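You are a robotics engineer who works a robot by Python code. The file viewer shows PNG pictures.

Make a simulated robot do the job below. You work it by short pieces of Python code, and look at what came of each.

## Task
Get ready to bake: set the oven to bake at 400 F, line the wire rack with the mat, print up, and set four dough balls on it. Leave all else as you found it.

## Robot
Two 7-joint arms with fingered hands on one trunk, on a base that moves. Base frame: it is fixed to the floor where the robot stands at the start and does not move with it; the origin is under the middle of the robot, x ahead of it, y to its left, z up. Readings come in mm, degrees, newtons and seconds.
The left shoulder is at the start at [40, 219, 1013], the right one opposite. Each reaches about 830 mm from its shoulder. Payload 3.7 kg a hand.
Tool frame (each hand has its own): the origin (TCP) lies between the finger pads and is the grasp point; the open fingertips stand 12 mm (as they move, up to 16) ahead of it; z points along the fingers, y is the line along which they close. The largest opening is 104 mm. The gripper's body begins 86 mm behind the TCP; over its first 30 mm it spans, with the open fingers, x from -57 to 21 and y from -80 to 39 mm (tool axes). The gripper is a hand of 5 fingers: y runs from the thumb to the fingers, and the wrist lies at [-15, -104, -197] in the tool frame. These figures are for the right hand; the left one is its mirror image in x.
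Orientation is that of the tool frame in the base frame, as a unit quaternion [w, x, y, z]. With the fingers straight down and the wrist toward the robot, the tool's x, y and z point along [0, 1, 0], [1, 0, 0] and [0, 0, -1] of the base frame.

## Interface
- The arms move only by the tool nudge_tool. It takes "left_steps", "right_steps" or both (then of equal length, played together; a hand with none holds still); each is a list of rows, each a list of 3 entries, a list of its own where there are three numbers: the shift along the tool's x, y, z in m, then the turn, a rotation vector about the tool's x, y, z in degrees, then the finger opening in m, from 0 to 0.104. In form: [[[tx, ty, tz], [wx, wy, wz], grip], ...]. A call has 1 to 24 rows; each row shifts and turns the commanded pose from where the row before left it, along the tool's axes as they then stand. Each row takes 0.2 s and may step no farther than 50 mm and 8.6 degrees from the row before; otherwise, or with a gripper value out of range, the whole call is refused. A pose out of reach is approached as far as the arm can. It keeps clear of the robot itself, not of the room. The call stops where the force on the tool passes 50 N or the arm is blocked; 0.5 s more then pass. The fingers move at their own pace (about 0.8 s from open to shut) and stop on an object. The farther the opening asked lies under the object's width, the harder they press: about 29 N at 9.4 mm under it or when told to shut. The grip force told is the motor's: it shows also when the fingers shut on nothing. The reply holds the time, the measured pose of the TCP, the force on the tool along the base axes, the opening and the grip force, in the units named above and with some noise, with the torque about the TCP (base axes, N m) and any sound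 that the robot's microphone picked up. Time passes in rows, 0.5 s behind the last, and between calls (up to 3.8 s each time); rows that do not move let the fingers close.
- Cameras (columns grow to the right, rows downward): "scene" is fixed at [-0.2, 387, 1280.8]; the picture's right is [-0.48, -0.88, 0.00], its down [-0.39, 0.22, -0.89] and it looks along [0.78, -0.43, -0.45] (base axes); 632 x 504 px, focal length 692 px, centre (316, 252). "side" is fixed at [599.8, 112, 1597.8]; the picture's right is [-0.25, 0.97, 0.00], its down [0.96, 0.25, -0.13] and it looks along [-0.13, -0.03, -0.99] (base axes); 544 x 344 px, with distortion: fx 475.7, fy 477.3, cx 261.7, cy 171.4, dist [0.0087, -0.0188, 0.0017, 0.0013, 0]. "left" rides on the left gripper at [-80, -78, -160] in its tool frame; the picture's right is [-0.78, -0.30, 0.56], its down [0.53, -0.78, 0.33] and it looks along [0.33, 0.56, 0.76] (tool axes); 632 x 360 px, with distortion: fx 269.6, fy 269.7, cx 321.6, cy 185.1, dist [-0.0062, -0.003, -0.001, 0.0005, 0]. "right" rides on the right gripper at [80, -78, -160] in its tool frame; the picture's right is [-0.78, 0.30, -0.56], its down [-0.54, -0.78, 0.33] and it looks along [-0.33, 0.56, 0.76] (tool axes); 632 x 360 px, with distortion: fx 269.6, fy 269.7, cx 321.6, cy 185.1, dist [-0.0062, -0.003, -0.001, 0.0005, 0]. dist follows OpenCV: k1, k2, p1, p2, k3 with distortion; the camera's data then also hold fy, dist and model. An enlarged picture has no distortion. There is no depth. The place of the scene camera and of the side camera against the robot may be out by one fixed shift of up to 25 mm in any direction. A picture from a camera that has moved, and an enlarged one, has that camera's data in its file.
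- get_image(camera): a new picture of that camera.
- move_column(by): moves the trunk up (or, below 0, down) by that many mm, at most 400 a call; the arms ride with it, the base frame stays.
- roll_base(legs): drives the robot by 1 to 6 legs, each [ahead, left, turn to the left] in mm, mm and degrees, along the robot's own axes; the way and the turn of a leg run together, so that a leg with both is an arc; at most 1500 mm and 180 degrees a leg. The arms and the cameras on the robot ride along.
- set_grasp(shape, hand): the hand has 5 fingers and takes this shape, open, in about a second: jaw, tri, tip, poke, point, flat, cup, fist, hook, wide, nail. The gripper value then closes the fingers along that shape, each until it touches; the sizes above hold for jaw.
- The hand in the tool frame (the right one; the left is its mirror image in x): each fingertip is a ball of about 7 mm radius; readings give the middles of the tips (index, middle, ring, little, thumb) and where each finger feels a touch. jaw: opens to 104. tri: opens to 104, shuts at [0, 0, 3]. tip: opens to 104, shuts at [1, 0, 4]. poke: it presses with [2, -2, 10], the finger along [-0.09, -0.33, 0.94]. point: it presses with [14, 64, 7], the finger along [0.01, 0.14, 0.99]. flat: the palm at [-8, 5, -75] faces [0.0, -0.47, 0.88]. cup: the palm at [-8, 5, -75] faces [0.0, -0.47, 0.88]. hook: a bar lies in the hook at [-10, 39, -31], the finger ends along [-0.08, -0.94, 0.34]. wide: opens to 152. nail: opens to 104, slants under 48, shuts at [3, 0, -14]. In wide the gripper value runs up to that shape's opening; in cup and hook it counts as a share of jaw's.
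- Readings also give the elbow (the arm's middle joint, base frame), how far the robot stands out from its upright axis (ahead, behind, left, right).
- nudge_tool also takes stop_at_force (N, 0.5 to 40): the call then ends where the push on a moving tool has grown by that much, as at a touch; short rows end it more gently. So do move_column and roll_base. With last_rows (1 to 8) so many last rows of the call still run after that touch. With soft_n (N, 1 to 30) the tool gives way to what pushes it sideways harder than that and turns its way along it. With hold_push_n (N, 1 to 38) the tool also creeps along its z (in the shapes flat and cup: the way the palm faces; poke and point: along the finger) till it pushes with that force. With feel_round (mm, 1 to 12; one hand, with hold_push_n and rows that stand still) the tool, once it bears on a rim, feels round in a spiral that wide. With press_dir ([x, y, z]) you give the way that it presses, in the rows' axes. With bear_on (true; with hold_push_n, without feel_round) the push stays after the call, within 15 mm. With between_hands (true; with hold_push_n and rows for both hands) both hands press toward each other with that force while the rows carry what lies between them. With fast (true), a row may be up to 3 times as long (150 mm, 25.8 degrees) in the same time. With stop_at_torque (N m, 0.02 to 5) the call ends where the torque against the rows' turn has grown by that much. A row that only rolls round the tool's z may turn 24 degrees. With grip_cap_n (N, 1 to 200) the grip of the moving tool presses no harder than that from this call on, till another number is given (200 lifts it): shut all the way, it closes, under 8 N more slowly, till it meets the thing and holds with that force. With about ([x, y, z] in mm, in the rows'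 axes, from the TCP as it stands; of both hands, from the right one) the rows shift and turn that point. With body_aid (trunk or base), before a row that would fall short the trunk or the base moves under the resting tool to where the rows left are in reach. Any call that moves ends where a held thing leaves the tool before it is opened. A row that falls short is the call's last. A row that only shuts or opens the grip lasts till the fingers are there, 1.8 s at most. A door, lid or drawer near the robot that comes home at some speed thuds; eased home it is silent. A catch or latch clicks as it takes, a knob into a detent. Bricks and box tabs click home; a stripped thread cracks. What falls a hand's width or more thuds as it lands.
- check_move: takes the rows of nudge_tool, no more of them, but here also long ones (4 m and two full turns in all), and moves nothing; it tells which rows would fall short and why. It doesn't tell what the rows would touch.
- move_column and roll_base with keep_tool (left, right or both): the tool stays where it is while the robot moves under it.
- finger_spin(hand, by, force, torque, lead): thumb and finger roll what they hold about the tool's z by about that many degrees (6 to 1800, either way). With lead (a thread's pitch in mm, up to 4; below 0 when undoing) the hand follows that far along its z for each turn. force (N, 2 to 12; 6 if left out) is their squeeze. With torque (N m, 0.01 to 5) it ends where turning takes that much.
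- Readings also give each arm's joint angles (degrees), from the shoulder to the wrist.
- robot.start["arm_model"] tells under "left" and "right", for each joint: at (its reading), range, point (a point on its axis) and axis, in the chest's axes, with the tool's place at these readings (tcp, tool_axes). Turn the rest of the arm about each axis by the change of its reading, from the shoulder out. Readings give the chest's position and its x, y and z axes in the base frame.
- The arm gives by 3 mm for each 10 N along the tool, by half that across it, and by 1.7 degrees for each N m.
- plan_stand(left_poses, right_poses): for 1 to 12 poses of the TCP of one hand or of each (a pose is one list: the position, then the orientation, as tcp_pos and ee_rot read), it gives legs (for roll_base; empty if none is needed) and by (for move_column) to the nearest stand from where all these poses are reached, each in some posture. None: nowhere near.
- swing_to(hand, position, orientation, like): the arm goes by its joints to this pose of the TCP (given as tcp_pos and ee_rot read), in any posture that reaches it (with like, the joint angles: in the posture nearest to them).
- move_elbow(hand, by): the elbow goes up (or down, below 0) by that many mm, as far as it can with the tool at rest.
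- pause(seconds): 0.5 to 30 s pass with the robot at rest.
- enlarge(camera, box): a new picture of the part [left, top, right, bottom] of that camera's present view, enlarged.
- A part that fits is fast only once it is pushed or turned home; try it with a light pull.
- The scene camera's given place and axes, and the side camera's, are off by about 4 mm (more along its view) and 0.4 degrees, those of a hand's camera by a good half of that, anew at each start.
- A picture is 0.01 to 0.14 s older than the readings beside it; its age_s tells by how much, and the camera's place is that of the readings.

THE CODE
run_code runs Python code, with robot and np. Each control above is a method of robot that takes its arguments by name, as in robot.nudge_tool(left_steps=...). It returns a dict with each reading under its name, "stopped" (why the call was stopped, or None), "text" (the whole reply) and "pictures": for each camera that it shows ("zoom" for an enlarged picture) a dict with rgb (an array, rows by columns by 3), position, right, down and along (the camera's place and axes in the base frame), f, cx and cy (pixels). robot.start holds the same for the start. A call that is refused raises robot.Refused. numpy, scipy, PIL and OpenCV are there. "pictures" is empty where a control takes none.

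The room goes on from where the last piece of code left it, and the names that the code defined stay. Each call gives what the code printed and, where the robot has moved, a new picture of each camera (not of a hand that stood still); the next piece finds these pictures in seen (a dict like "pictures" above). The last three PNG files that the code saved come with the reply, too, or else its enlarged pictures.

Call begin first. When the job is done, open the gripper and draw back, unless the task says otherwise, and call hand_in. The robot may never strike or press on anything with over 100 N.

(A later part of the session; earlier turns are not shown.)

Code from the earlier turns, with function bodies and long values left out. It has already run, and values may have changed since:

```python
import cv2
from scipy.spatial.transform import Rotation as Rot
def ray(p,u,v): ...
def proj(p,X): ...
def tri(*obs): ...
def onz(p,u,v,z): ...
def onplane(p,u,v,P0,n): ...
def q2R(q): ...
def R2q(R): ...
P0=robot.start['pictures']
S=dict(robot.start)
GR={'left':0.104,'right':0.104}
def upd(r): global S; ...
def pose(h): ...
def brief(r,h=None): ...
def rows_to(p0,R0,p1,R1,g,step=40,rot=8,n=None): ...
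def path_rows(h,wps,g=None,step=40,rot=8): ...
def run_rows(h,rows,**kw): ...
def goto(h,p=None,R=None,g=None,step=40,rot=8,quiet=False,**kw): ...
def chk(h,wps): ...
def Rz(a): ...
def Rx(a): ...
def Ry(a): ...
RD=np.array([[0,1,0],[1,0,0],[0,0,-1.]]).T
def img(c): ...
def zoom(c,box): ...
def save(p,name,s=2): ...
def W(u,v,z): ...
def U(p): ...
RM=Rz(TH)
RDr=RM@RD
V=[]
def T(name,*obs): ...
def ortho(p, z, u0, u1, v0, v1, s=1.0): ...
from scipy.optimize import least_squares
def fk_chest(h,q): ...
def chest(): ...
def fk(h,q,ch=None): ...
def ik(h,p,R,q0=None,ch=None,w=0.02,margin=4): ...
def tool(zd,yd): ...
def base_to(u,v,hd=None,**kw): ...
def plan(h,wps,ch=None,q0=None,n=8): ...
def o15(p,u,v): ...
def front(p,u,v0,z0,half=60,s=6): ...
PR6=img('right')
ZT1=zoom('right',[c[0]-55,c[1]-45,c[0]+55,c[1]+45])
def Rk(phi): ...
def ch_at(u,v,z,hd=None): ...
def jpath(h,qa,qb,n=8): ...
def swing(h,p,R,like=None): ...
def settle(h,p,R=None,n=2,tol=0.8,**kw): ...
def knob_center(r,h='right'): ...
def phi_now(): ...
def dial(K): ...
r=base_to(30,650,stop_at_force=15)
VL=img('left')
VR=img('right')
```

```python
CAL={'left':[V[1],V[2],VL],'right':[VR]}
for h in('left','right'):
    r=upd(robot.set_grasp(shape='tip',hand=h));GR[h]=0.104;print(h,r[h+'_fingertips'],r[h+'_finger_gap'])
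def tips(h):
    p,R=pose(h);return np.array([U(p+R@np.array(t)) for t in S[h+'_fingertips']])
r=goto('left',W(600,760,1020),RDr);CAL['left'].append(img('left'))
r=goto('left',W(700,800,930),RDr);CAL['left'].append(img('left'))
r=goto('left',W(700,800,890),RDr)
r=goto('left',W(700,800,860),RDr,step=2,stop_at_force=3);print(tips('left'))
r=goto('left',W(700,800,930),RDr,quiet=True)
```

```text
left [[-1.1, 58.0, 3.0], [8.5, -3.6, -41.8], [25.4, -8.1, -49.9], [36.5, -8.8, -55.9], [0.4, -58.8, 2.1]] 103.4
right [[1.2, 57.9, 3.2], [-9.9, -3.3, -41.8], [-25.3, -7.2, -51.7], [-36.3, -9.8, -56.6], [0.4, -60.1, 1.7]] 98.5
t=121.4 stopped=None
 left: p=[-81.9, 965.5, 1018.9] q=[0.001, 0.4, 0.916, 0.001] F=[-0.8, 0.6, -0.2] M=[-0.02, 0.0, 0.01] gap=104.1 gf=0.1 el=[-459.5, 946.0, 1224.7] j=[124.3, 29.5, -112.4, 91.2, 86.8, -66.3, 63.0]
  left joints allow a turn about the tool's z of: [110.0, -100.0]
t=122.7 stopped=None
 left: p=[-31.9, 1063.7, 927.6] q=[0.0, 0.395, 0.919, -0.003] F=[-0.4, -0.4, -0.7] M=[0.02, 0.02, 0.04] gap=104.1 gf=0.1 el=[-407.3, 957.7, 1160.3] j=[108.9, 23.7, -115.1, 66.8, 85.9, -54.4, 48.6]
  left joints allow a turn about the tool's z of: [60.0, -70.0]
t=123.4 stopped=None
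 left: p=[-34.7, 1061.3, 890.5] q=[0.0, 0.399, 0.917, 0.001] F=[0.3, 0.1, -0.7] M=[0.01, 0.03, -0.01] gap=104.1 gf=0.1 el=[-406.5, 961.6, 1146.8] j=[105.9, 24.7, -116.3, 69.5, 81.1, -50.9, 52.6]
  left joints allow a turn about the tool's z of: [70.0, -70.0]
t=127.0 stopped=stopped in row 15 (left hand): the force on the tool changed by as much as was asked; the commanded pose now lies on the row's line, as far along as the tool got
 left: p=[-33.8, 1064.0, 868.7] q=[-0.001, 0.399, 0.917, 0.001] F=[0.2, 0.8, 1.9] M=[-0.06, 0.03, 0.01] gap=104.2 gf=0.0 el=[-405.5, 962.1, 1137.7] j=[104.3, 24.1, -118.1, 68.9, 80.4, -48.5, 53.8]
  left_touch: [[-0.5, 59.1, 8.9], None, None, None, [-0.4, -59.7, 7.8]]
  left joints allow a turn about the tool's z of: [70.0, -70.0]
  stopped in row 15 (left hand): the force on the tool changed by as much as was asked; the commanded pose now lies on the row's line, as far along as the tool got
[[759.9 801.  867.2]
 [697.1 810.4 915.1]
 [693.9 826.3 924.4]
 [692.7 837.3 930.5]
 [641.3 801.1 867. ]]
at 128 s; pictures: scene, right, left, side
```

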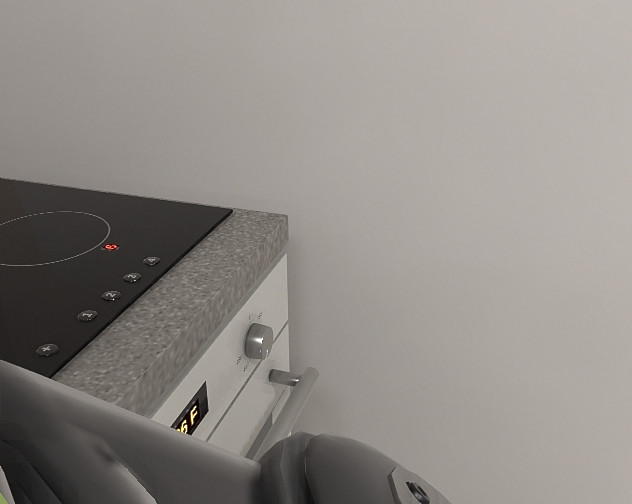

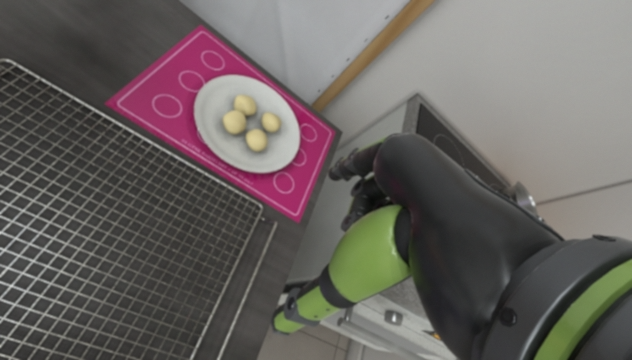

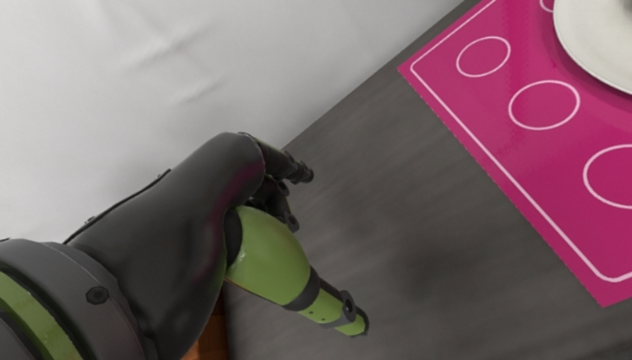

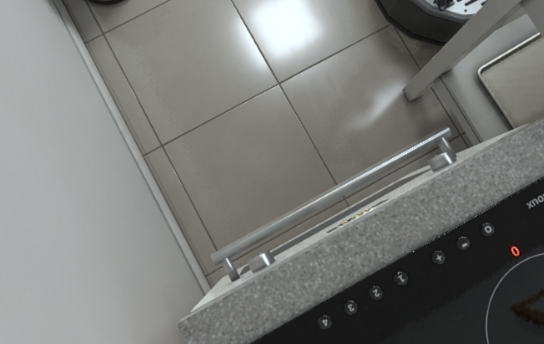

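```python
CAL['left'].append(img('left'))
r=goto('left',W(620,720,1000),RM@Rz(-25)@RD,quiet=True);CAL['left'].append(img('left'))
r=goto('left',W(600,720,1080),RM@Rz(-55)@RD,quiet=True);CAL['left'].append(img('left'));print(r['stopped'])
r=goto('left',W(560,900,1080),RDr,quiet=True)
for p,a in(((600,400,1020),0),((660,400,960),15),((620,430,1060),45),((640,480,1080),-15)):
    r=goto('right',W(*p),RM@Rz(a)@RD,quiet=True);CAL['right'].append(img('right'));print(r['stopped'],U(pose('right')[0]),U(S['right_elbow']))
ims=[ortho(p,861,590,880,310,710,1.0) for p in CAL['left']]
while len(ims)%4: ims.append(ims[0]*0)
save(np.vstack([np.hstack(ims[i:i+4]) for i in range(0,len(ims),4)]),'a.png',1)
ims=[ortho(p,861,590,880,310,710,1.0) for p in CAL['right']]
while len(ims)%3: ims.append(ims[0]*0)
save(np.vstack([np.hstack(ims[i:i+3]) for i in range(0,len(ims),3)]),'b.png',1)
```

```text
None
None [ 602.6  401.3 1020.9] [ 303.5  212.5 1084.4]
None [657.6 401.2 960.6] [ 314.6  228.4 1056.7]
None [ 619.9  428.1 1059. ] [ 329.6  247.4 1099.2]
None [ 639.8  480.3 1080.3] [ 352.5  304.1 1139.7]
at 140 s; pictures: scene, right, left, side, a.png, b.png
```

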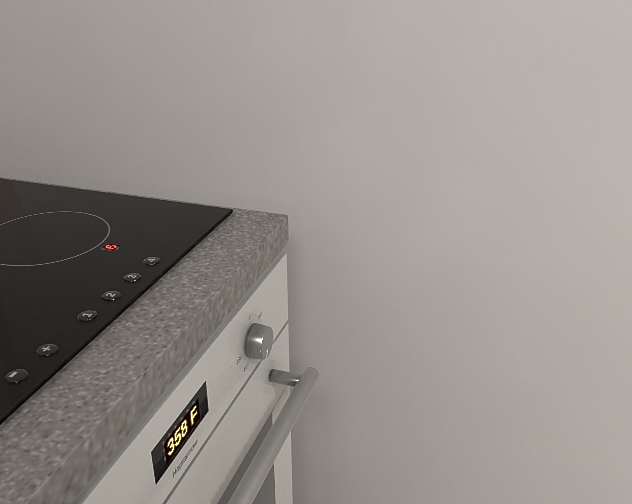

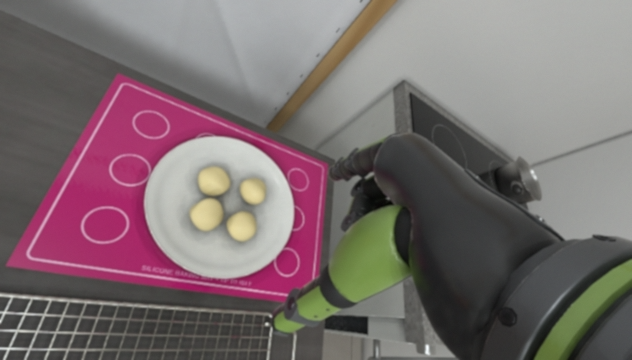

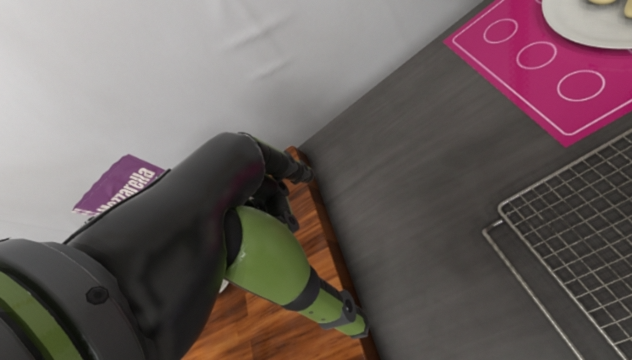

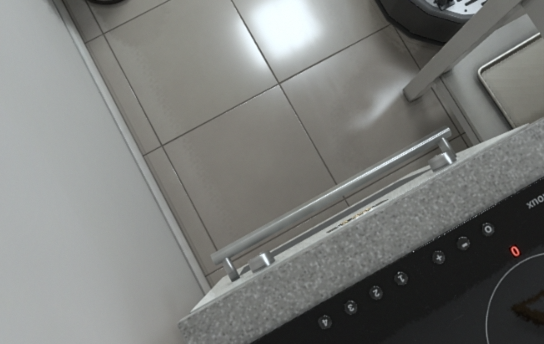

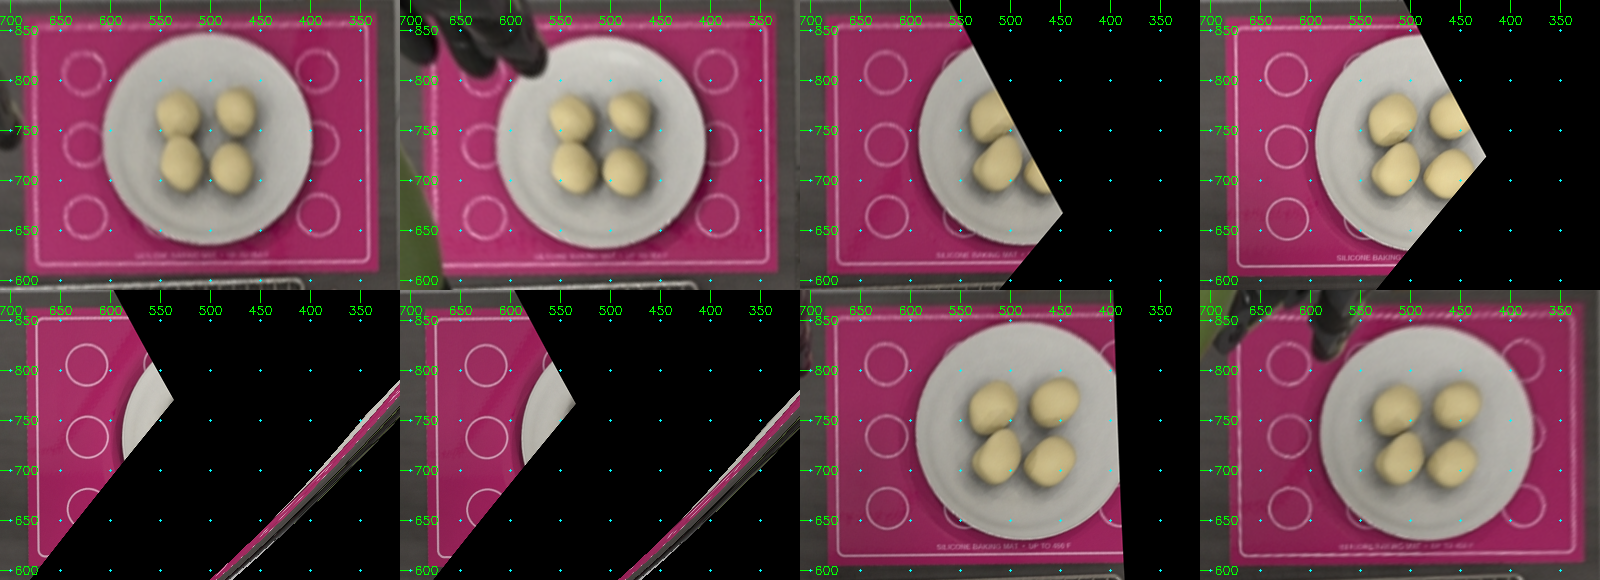

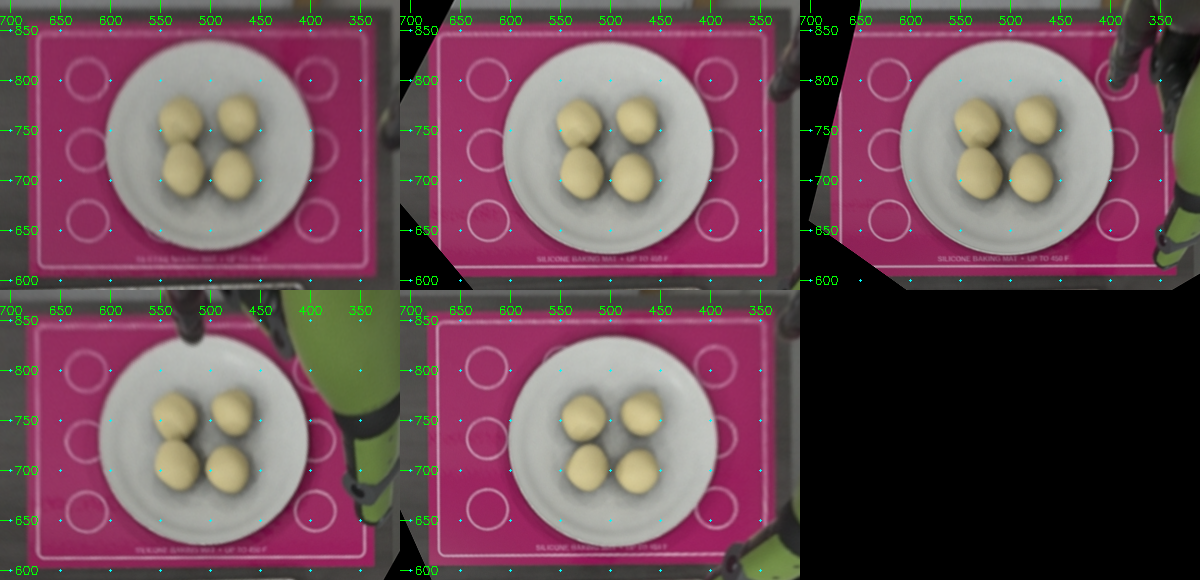

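```python
def ortho_raw(p,z,u0,u1,v0,v1,s=1.0):
    us=np.arange(u1,u0,-1/s);vs=np.arange(v1,v0,-1/s)
    UU,VV=np.meshgrid(us,vs,indexing='ij')
    X=np.stack([UU,VV,np.full_like(UU,z)],-1).reshape(-1,3)@RM.T
    px=proj(p,X).reshape(len(us),len(vs),2).astype(np.float32)
    bad=((X-p['position'])@p['along']<=1).reshape(len(us),len(vs));px[bad]=-10
    return cv2.remap(p['rgb'],px[...,0],px[...,1],cv2.INTER_CUBIC),us,vs
def find_ring(p,u,v,z=861,R=20.5,s=3,rng=9):
    o,us,vs=ortho_raw(p,z,u-R-rng-6,u+R+rng+6,v-R-rng-6,v+R+rng+6,s)
    g=o[...,1].astype(np.float32)
    n=int((R+5)*s);yy,xx=np.mgrid[-n:n+1,-n:n+1];rr=np.hypot(xx,yy)/s
    t=np.exp(-((rr-R)/1.5)**2).astype(np.float32)
    m=cv2.matchTemplate(g,t,cv2.TM_CCOEFF_NORMED);_,mx,_,loc=cv2.minMaxLoc(m)
    return us[loc[1]+n],vs[loc[0]+n],mx
rings=[(u,v) for v in(623,393) for u in(661,732,803)]
obs=[]
for h in CAL:
    for i,p in enumerate(CAL[h]):
        for j,(u,v) in enumerate(rings):
            a,b,mx=find_ring(p,u,v)
            if mx>0.62: obs.append((h,i,j,proj(p,W(a,b,861))[0]))
print(len(obs),sum(o[0]=='left' for o in obs))
def corr(p,d):
    B=np.stack([p['right'],p['down'],p['along']],1);B2=B@Rot.from_rotvec(np.radians(d[3:])).as_matrix()
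    q=dict(p);q['position']=p['position']+B@d[:3];q['right'],q['down'],q['along']=B2.T;return q
def res(x):
    D={'left':x[:6],'right':x[6:12]};P=x[12:].reshape(6,2);o=[]
    for h,i,j,px in obs: o+=list(proj(corr(CAL[h][i],D[h]),W(P[j,0],P[j,1],861.2))[0]-px)
    return np.r_[np.array(o)/0.5,x[[0,1,2,6,7,8]]/2.0,x[[3,4,5,9,10,11]]/0.2]
x0=np.r_[np.zeros(12),np.array(rings,float).ravel()]
sol=least_squares(res,x0);print(np.round(sol.x[:12],2),np.round(sol.x[12:].reshape(6,2),1),np.sqrt(np.mean((sol.fun[:-12]*.5)**2)))
DC={'left':sol.x[:6],'right':sol.x[6:12]}
def cimg(h): return corr(img(h),DC[h])
def czoom(h,box): return corr(zoom(h,box),DC[h])
print(ZT1['along'],PR6['along'])
```

```text
32 22
[ 0.91  0.32  0.21 -0.09  0.23  0.19  1.74  0.23 -4.44 -0.08  0.1  -0.07] [[  659.2   622.6]
 [  730.6   623. ]
 [  802.1   623.5]
 [  660.9   390.5]
 [-2218.3 -7402.6]
 [  804.3   391.9]] 0.2893063000871989
[ 0.9016  0.372  -0.2207] [ 0.9016  0.372  -0.2207]
at 140 s; pictures: none, as the robot has not moved
```

```python
CV=[corr(p,DC[h]) for h in CAL for p in CAL[h]]
from scipy.ndimage import map_coordinates
def rim_pts(p,c,R,z,dr=10):
    pts=[]
    a=p['rgb'].astype(np.float32);g=a[...,1];pk=a[...,0]-a[...,1]
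    for t in np.radians(np.arange(0,360,5)):
        rs=np.arange(R-dr,R+dr,0.25)
        X=np.stack([c[0]+rs*np.cos(t),c[1]+rs*np.sin(t),np.full_like(rs,z)],1)@RM.T
        if ((X-p['position'])@p['along']).min()<20: continue
        px=proj(p,X)
        if px.min()<2 or px[:,0].max()>a.shape[1]-3 or px[:,1].max()>a.shape[0]-3: continue
        gv=map_coordinates(g,[px[:,1],px[:,0]],order=1);kv=map_coordinates(pk,[px[:,1],px[:,0]],order=1)
        if gv[:8].mean()<130 or abs(kv[:8].mean())>15 or gv[-8:].mean()>100: continue
        mid=(gv[:20].mean()+gv[-8:].mean())/2;k=np.argmax(gv<mid)
        pts.append(px[k])
    return pts
def fit_rim(views,c,R=100,z=880,fixRz=False):
    for it in range(2):
        O=[(p,[ray(p,*q) for q in rim_pts(p,c,R,z,dr=12 if it==0 else 7)]) for p in views]
        oo=np.array([RM.T@o for p,l in O for o,d in l]);dd=np.array([RM.T@d for p,l in O for o,d in l])
        def f(x):
            RR,zz=(R,z) if fixRz else x[2:]
            X=oo+dd*((zz-oo[:,2])/dd[:,2])[:,None];return np.hypot(X[:,0]-x[0],X[:,1]-x[1])-RR
        s=least_squares(f,[c[0],c[1],R,z],loss='soft_l1',f_scale=0.7);c=s.x[:2]
        if not fixRz: R,z=s.x[2:]
    return np.round(c,1),round(R,1),round(z,1),len(oo),round(float(np.median(abs(s.fun))),2)
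print(fit_rim(CV,(725,503)))
save(np.hstack([ortho(CV[i],880,600,860,370,640,2) for i in(6,9,12)]),'a.png',1)
```

```text
(array([719.5, 500.4]), np.float64(100.2), np.float64(881.8), 709, 0.35)
at 140 s; pictures: a.png
```

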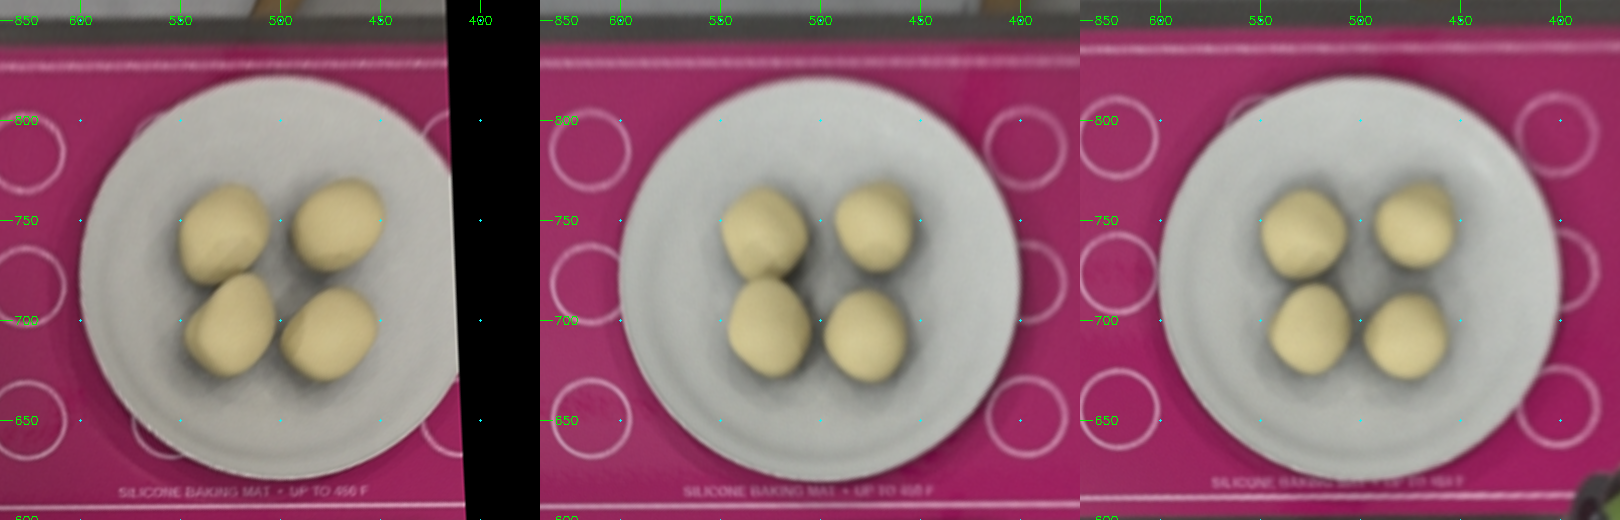

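```python
PC0=np.array([719.5,500.4])
TL=25
RRp=RM@Rx(TL)@RD;RLp=RM@Rx(-TL)@RD
print(RM.T@RRp[:,2],RM.T@RLp[:,2])
def rows2(pl,Rl,pr,Rr,step=40,rot=8,gl=None,gr=None):
    a,A=pose('left');b,B=pose('right')
    pl=a if pl is None else np.array(pl,float);pr=b if pr is None else np.array(pr,float);Rl=A if Rl is None else Rl;Rr=B if Rr is None else Rr
    gl=GR['left'] if gl is None else gl;gr=GR['right'] if gr is None else gr
    n=max(len(rows_to(a,A,pl,Rl,gl,step,rot)),len(rows_to(b,B,pr,Rr,gr,step,rot)))
    return rows_to(a,A,pl,Rl,gl,n=n),rows_to(b,B,pr,Rr,gr,n=n)
def run2(L,Rr,**kw):
    for i in range(0,len(L),24):
        r=upd(robot.nudge_tool(left_steps=L[i:i+24],right_steps=Rr[i:i+24],**kw))
        GR['left']=L[i:i+24][-1][2];GR['right']=Rr[i:i+24][-1][2]
        if r['stopped']: break
    return r
def st(r,hs=('left','right')):
    print('t',r['time'],'stopped:',r['stopped'])
    for h in hs:
        print('  ',h,U(r[h+'_tcp_pos']),'F',U(r.get(h+'_mean force',r[h+'_force'])),'gap',r[h+'_finger_gap'],'gf',r[h+'_grasp_force'],'touch',r.get(h+'_touch'),'el',U(r[h+'_elbow']))
    for l in r['text'].split('\n'):
        if any(w in l for w in('reach','sound','heard','thud','click','short','slid','left the')) : print('   !',l)
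def goto2(pl,Rl,pr,Rr,step=40,rot=8,gl=None,gr=None,**kw):
    r=run2(*rows2(pl,Rl,pr,Rr,step,rot,gl,gr),**kw);st(r);return r
print(chk('right',[(W(719.5,395,950),RRp),(W(719.5,395,873),None),(W(719.5,416,873),None),(W(719.5,716,885),None)]).split('\n')[0])
print(chk('left',[(W(719.5,606,950),RLp),(W(719.5,606,873),None),(W(719.5,585,873),None),(W(719.5,885,885),None)]).split('\n')[0])
r=goto2(W(719.5,612,950),RLp,W(719.5,389,950),RRp)
```

```text
[ 1.58128049e-17  4.22618262e-01 -9.06307787e-01] [-1.58128049e-17 -4.22618262e-01 -9.06307787e-01]
every row is in reach
every row is in reach
t 142.5 stopped: None
   left [721.  611.9 951. ] F [0.2 0.2 0.1] gap 101.1 gf 0.0 touch None el [ 379.6  890.7 1127.9]
   right [720.2 388.4 948.1] F [-0.1 -0.  -0.2] gap 98.8 gf 0.1 touch None el [ 332.   255.8 1039.8]
at 143 s; pictures: scene, right, left, side
```

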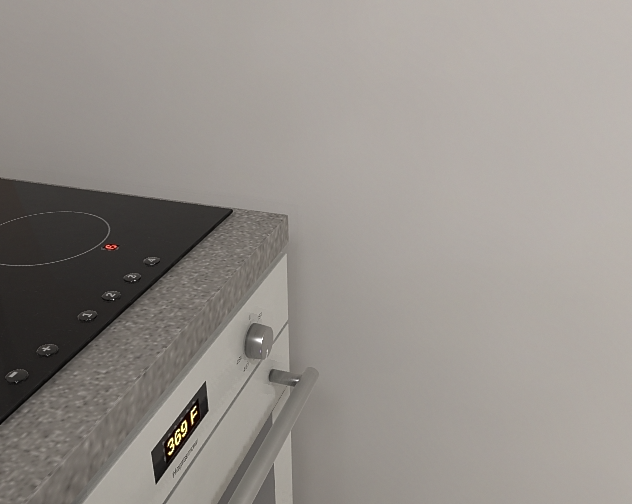

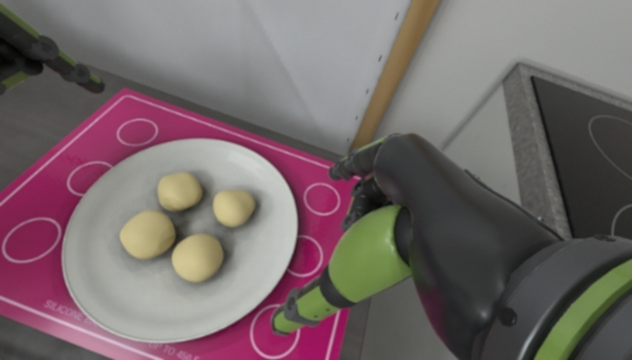

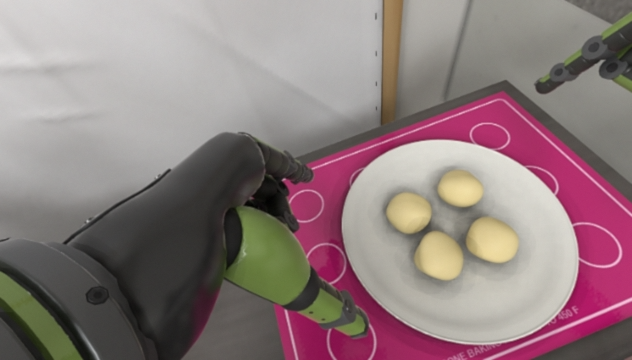

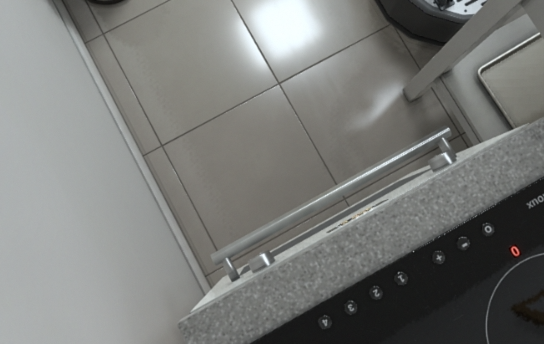

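```python
CV+= [corr(seen['left'],DC['left']),corr(seen['right'],DC['right'])]
print(fit_rim(CV[-2:],PC0,100.2,881.8,True))
r=goto2(W(719.5,612,882),RLp,W(719.5,389,882),RRp,gl=0.096,gr=0.096,step=20)
def rel(h,d,step=10,g=None,**kw):
    p,R=pose(h);r=run_rows(h,rows_to(p,R,p+W(*d),R,GR[h] if g is None else g,step),**kw);return r
for h in('left','right'):
    r=rel(h,(0,0,-20),step=1.5,stop_at_force=2);st(r,[h]);print(tips(h)[[0,4]])
    r=rel(h,(0,0,3.5));print(tips(h)[[0,4]])
```

```text
(array([718.9, 500.7]), 100.2, 881.8, 132, 0.79)
t 144.3 stopped: None
   left [719.3 611.4 883.8] F [ 0.3  0.6 -0.4] gap 91.4 gf 0.0 touch None el [ 386.6  892.  1098.4]
   right [719.5 389.9 883.7] F [0.3 0.  0.6] gap 95.1 gf 0.2 touch None el [ 325.5  254.8 1009.8]
t 146.9 stopped: stopped in row 10 (left hand): the force on the tool changed by as much as was asked; the commanded pose now lies on the row's line, as far along as the tool got
   left [720.1 611.3 870.7] F [0.8 0.9 0.5] gap 91.4 gf 0.3 touch None el [ 387.3  891.4 1088.2]
[[775.6 609.5 868.5]
 [664.  611.3 868.7]]
[[774.9 611.  872.2]
 [664.7 612.6 872.1]]
t 150.4 stopped: stopped in row 12 (right hand): the force on the tool changed by as much as was asked; the commanded pose now lies on the row's line, as far along as the tool got
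   right [718.7 389.2 871.9] F [ 0.3 -0.1  0.3] gap 96.2 gf 0.0 touch None el [ 326.7  249.6 1005.1]
[[773.  391.  867.9]
 [662.8 390.4 869.8]]
[[772.7 390.4 868. ]
 [662.5 389.7 870.1]]
at 151 s; pictures: scene, right, left, side
```

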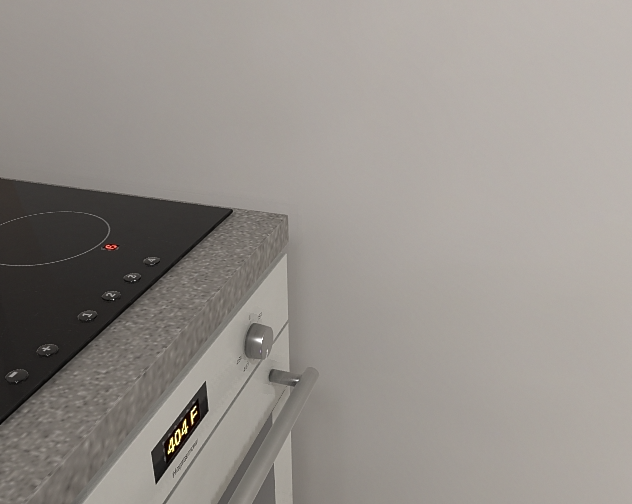

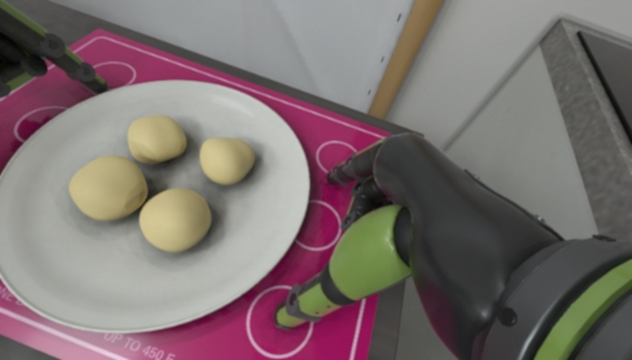

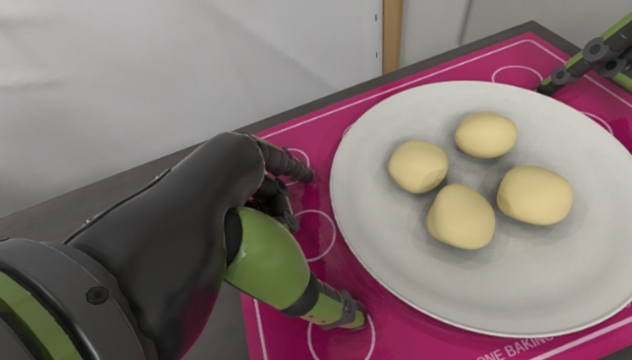

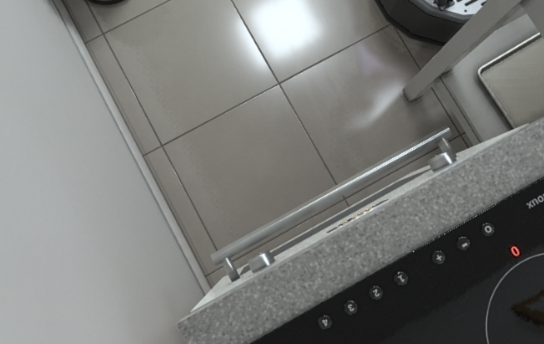

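```python
r=rel('right',(1.0,0,2.5));print(tips('right')[[0,4]])
r=rel('right',(0,12,0),step=6);r=rel('left',(0,-12,0),step=6)
r=rel('right',(0,16,0),step=1,stop_at_force=1.5);st(r,['right']);print(tips('right')[[0,4]])
r=rel('left',(0,-16,0),step=1,stop_at_force=1.5);st(r);print(tips('left')[[0,4]])
```

```text
[[775.4 391.  874.1]
 [664.4 390.1 874.6]]
t 159.4 stopped: None
   right [719.  417.1 876.8] F [-0.3  0.4 -0.6] gap 89.9 gf 0.1 touch [[6.4, 50.4, -0.8], None, None, None, [6.4, -51.6, 0.1]] el [ 332.6  259.5 1005.1]
[[774.1 419.1 874.2]
 [662.6 418.1 874.6]]
t 161.3 stopped: stopped in row 7 (left hand): the force on the tool changed by as much as was asked; the commanded pose now lies on the row's line, as far along as the tool got
   left [719.5 597.7 873.4] F [ 0.6  0.4 -0.1] gap 89.2 gf 0.0 touch [[-6.7, 49.9, -5.5], None, None, None, None] el [ 389.   882.7 1087.3]
   right [718.8 416.7 876.8] F [-0.4 -0.9 -0.6] gap 87.7 gf 0.0 touch [None, None, None, None, [6.1, -48.0, -0.4]] el [ 332.6  259.5 1005.1]
[[774.7 597.1 870. ]
 [663.1 596.7 871.4]]
at 161 s; pictures: scene, right, left, side
```

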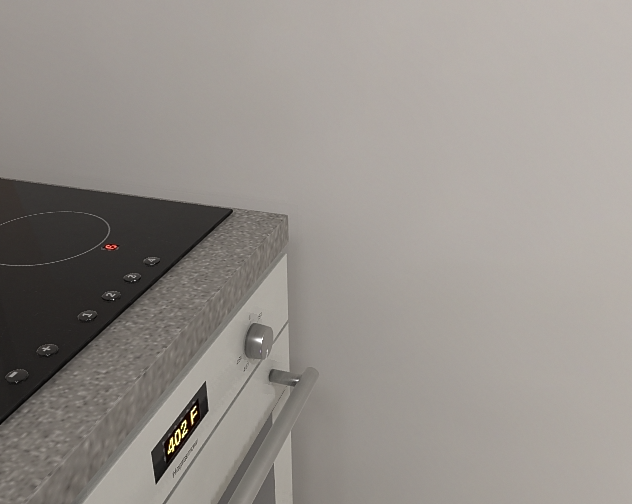

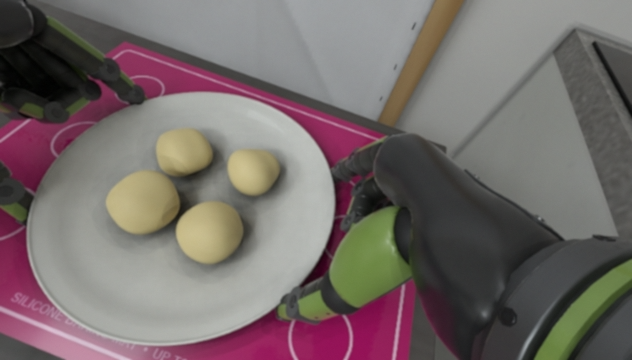

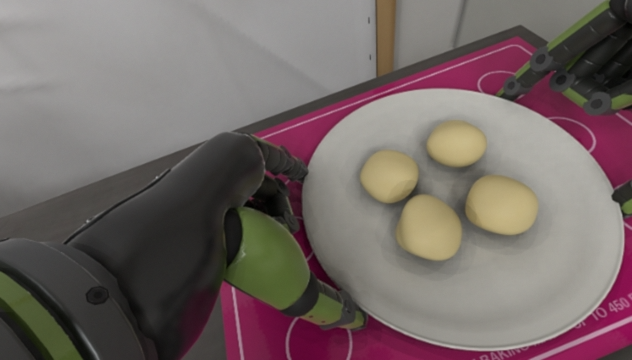

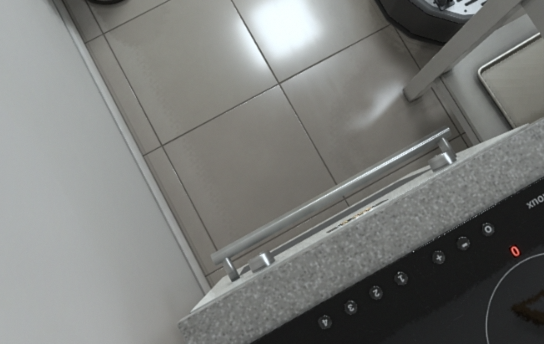

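```python
cl,cr=cimg('left'),cimg('right')
print(fit_rim([cl,cr],PC0+[0,8],100.2,881.8,True))
save(np.hstack([ortho(cl,861,590,880,310,710,1.8),ortho(cr,861,590,880,310,710,1.8)]),'a.png',1)
r=rel('right',(0,-1,-3.0));print(tips('right')[[0,4]])
def about_mid():
    a,A=pose('left');b,B=pose('right');return list(map(float,B.T@((a+b)/2-b)))
Z0=lambda h:[[0,0,0],[0,0,0],GR[h]]
r=run2([Z0('left')]*8,[Z0('right')]*8,between_hands=True,hold_push_n=6,about=about_mid());st(r);print(r['text'][-600:])
print(tips('left')[[0,4]],tips('right')[[0,4]])
```

```text
(array([717.3, 507. ]), 100.2, 881.8, 81, 0.77)
[[773.7 417.8 872.8]
 [665.2 417.9 873.2]]
t 167.7 stopped: None
   left [720.4 595.6 872.9] F [ 0.6  5.  -0.4] gap 86.4 gf 0.0 touch [[-6.1, 46.4, -6.5], None, None, None, [-5.6, -50.1, -7.1]] el [ 385.3  877.  1090.2]
   right [719.2 419.8 873.9] F [-0.7 -4.1  0.2] gap 84.0 gf 0.0 touch [[6.5, 49.4, -4.8], None, None, None, [4.9, -49.8, -4.8]] el [ 333.3  260.2 1005.3]
.5, -55.0], [-36.9, -9.4, -61.8], [-1.7, -53.2, 2.0]]
right_touch: [[6.5, 49.4, -4.8], -, -, -, [4.9, -49.8, -4.8]]
right_joint angles: [72.6, 34.9, -56.9, 57.4, 76.5, -58.4, 21.8]
right_elbow: [66.3, 417.6, 1005.3]
left joints allow a turn about the tool's z of: [50.0, -40.0]
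right joints allow a turn about the tool's z of: [70.0, -40.0]
trunk travel left (down, up): [-311.0, 161.0]
robot x, y, heading: [-420.9, 491.0, 43.2]
stands out: [753.0, 392.0, 304.0, 463.0]
chest position: [-416.9, 495.7, 1072.8]
chest axes: [[0.7327, 0.6805, -0.0034], [-0.6805, 0.7327, 0.0012], [0.0033, 0.0014, 1.0]]
[[769.5 593.3 868.5]
 [667.1 594.1 870.9]] [[772.6 421.3 871.1]
 [666.  418.8 871.6]]
at 168 s; pictures: scene, right, side, a.png
```

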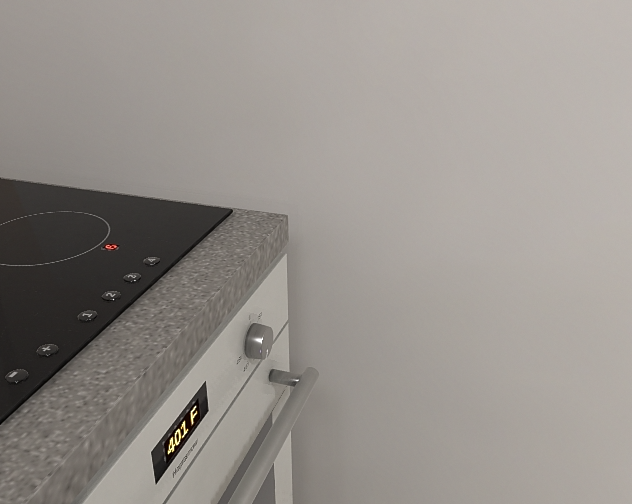

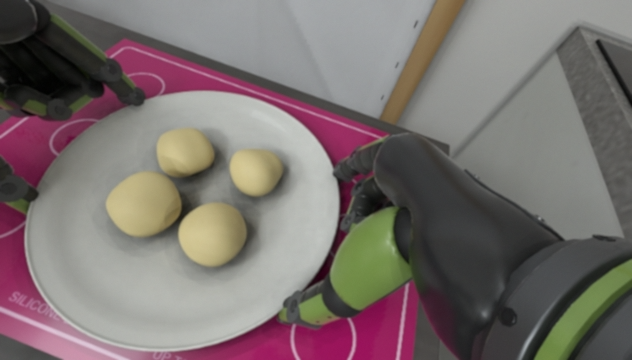

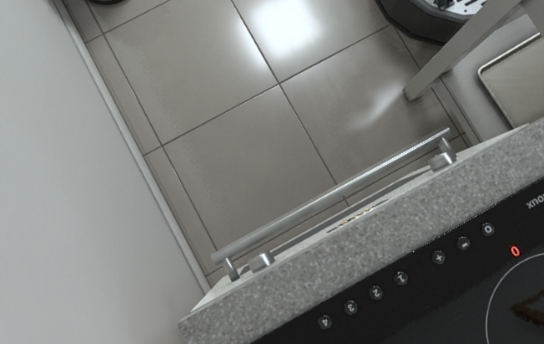

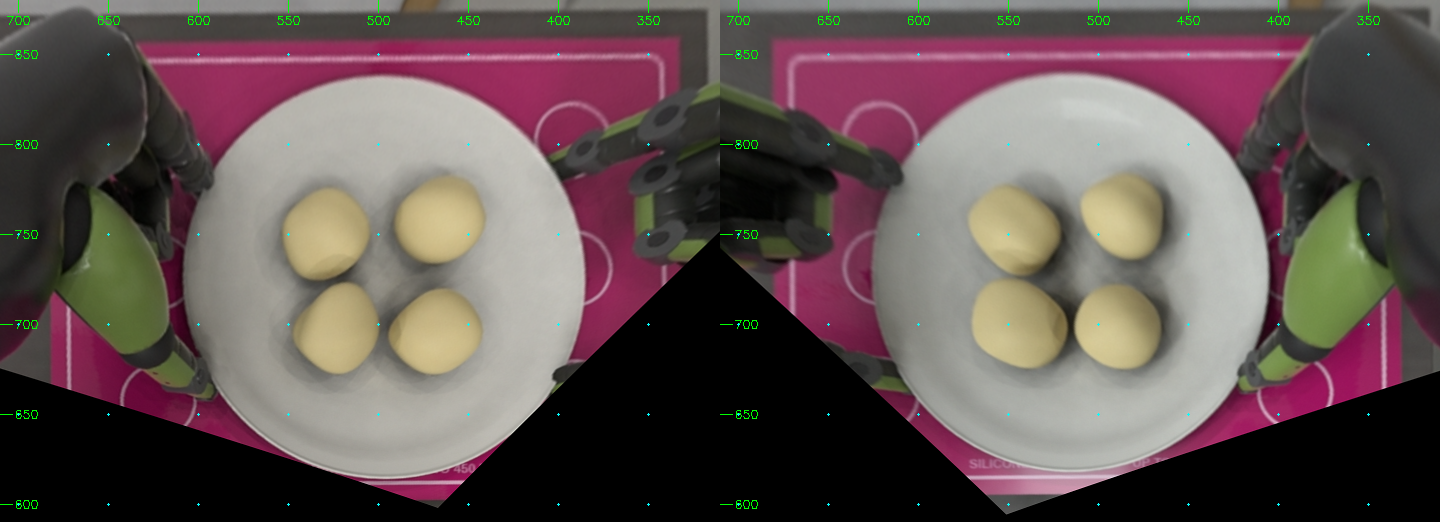

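```python
def carry(d,step=3,n_hold=2,push=6):
    a,A=pose('left');b,B=pose('right');L,Rr=rows2(a+W(*d),None,b+W(*d),None,step)
    L+=[Z0('left')]*n_hold;Rr+=[Z0('right')]*n_hold
    assert len(L)<=24
    r=run2(L,Rr,between_hands=True,hold_push_n=push,about=about_mid());st(r);return r
r=carry((0,0,12),step=2,n_hold=3,push=7)
cl,cr=cimg('left'),cimg('right')
print(fit_rim([cl,cr],PC0+[0,7],100.2,890))
```

```text
t 172.0 stopped: None
   left [719.5 596.6 883.2] F [-0.5  6.5 -2.1] gap 86.4 gf 0.0 touch [[-6.5, 44.1, -5.8], None, None, None, [-5.4, -51.5, -7.3]] el [ 384.9  877.7 1092.7]
   right [719.8 417.5 884.3] F [ 0.3 -6.9 -2.4] gap 86.4 gf 0.1 touch [[5.6, 44.2, -4.7], None, None, None, [6.3, -50.6, -5.0]] el [ 333.6  261.  1008. ]
(array([717.6, 508.1]), np.float64(100.7), np.float64(889.7), 85, 0.52)
at 172 s; pictures: scene, right, left, side
```

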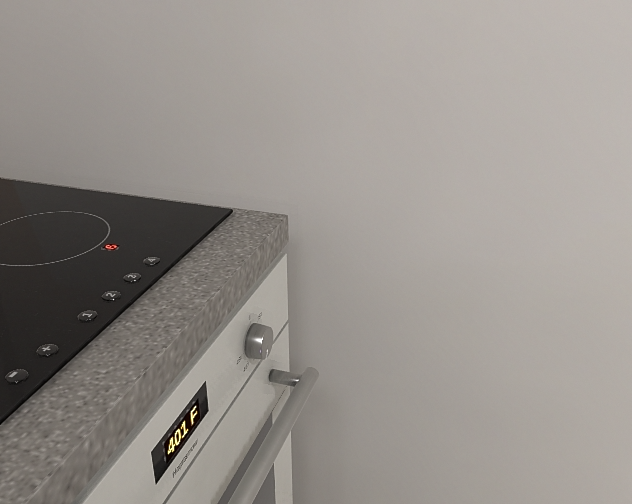

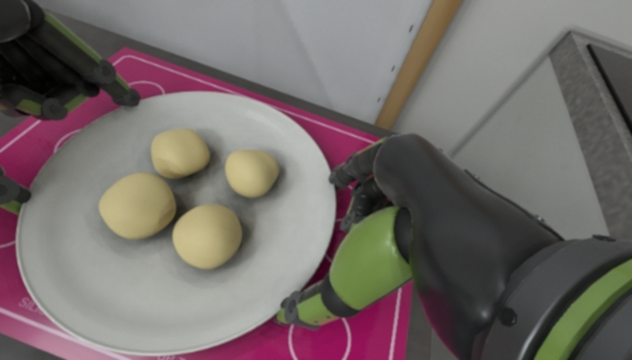

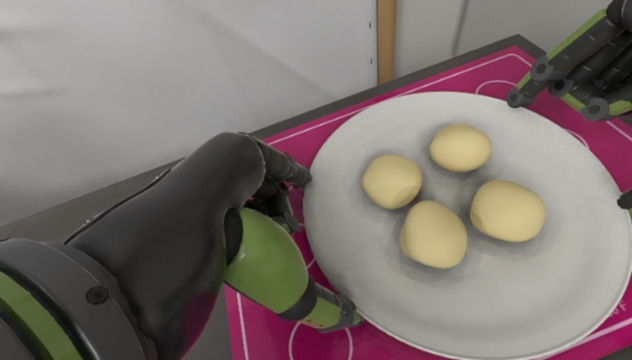

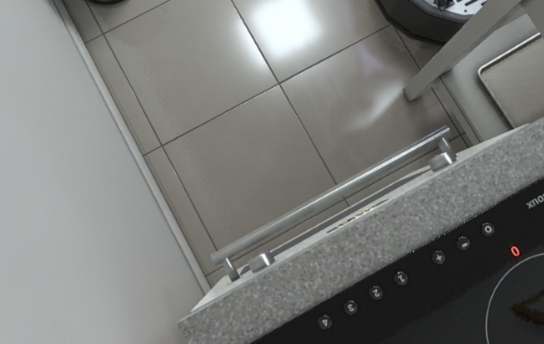

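```python
def fit_rim3(views,c,z,R=100.2):
    x=np.array([c[0],c[1],z,0,0.])
    O=[ray(p,*q) for p in views for q in rim_pts(p,c,R,z,dr=14)]
    oo=np.array([RM.T@o for o,d in O]);dd=np.array([RM.T@d for o,d in O])
    def f(x):
        n=np.array([-np.tan(np.radians(x[3])),-np.tan(np.radians(x[4])),1]);t=((x[:3]-oo)@n)/(dd@n)
        return np.linalg.norm(oo+dd*t[:,None]-x[:3],axis=1)-R
    s=least_squares(f,x,loss='soft_l1',f_scale=0.7);return np.round(s.x,1),len(O),np.median(abs(s.fun))
print(fit_rim3([cl,cr],(717.6,508),890))
print(S['left_fingertips'],S['right_fingertips']);print(tips('left')[[0,4]],tips('right')[[0,4]])
a=czoom('left',[470,50,632,230]);b=czoom('right',[0,50,170,230]);save(a,'a.png',1.3);save(b,'b.png',1.3)
```

```text
(array([7.167e+02, 5.076e+02, 8.897e+02, 8.000e-01, 1.000e-01]), 82, np.float64(0.498343207812205))
[[-0.1, 48.2, 5.0], [9.3, -3.8, -46.4], [25.2, -7.0, -55.6], [36.2, -8.2, -61.7], [0.9, -52.8, 2.0]] [[0.1, 46.0, 4.7], [-9.4, -4.2, -46.9], [-25.1, -6.5, -55.0], [-36.9, -9.4, -61.8], [1.3, -53.5, 1.9]]
[[767.7 594.5 878.9]
 [666.7 596.5 880.8]] [[765.8 419.5 879.8]
 [666.3 419.7 883.4]]
at 174 s; pictures: a.png, b.png
```

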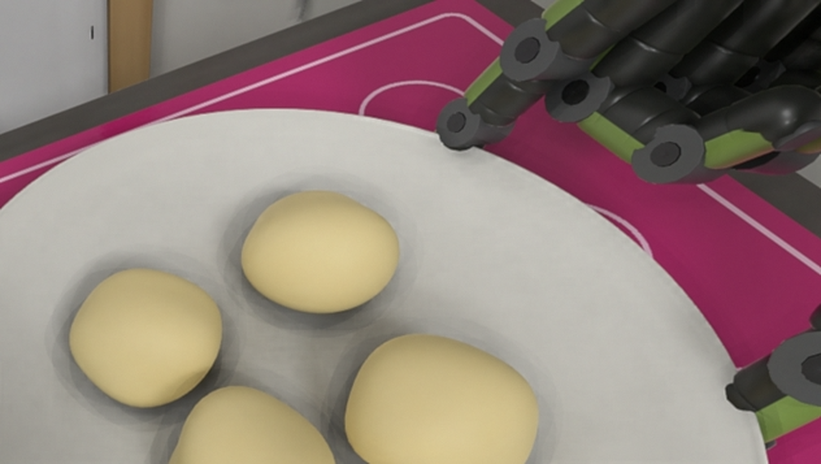

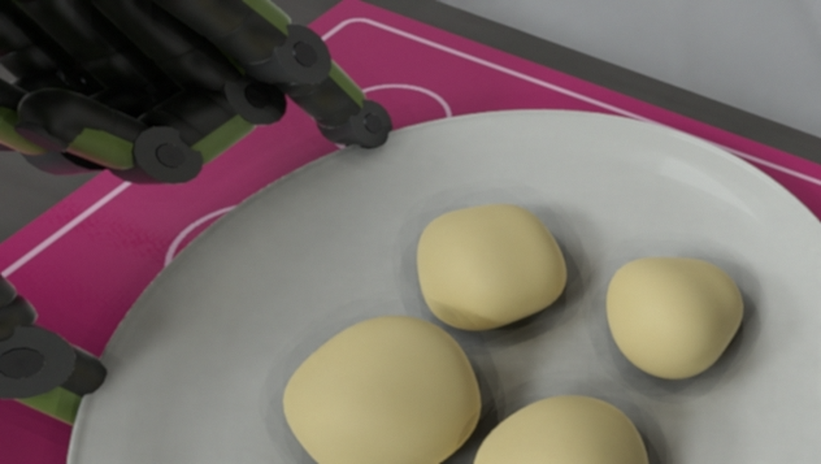

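```python
r=carry((0,60,4),step=5,push=7)
ok=lambda r: (not r['stopped']) and r['left_touch'] and r['right_touch'] and abs(U(r['left_mean force'])[2]+U(r['right_mean force'])[2]+4.5)<1.6
for k in range(2):
    if not ok(r): break
    r=carry((0,120,0),step=8,push=7,n_hold=3)
```

```text
t 179.3 stopped: None
   left [719.9 656.3 887.6] F [ 0.3  6.7 -2.4] gap 84.9 gf 0.0 touch [[-5.0, 43.6, -5.3], None, None, None, [-4.3, -51.1, -7.3]] el [ 383.4  931.2 1092.9]
   right [717.5 478.9 887.9] F [-0.6 -7.1 -2.1] gap 86.5 gf 0.1 touch [[6.2, 45.4, -5.0], None, None, None, [5.3, -50.7, -5.3]] el [ 343.9  280.9 1006.2]
t 183.1 stopped: None
   left [720.  778.1 887.9] F [ 0.1  6.7 -1.9] gap 84.9 gf 0.0 touch [[-5.7, 44.8, -6.3], None, None, None, [-4.8, -50.6, -6.8]] el [ 352.2 1012.1 1082.4]
   right [720.  600.7 889.4] F [-0.3 -6.4 -2. ] gap 84.9 gf 0.1 touch [[6.2, 43.3, -4.8], None, None, None, [6.1, -51.2, -4.9]] el [ 370.3  350.5 1004.9]
t 187.3 stopped: None
   left [719.  898.3 887. ] F [-0.2  6.7 -1.8] gap 84.7 gf 0.0 touch [[-6.2, 44.4, -5.6], None, None, None, [-5.1, -51.0, -7.2]] el [ 322.2 1056.9 1063.7]
   right [718.5 721.1 889.2] F [ 0.6 -6.4 -2.4] gap 84.8 gf 0.0 touch [[6.0, 43.8, -5.7], None, None, None, [6.2, -50.3, -5.1]] el [ 382.2  445.9 1018.6]
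at 187 s; pictures: scene, right, left, side
```

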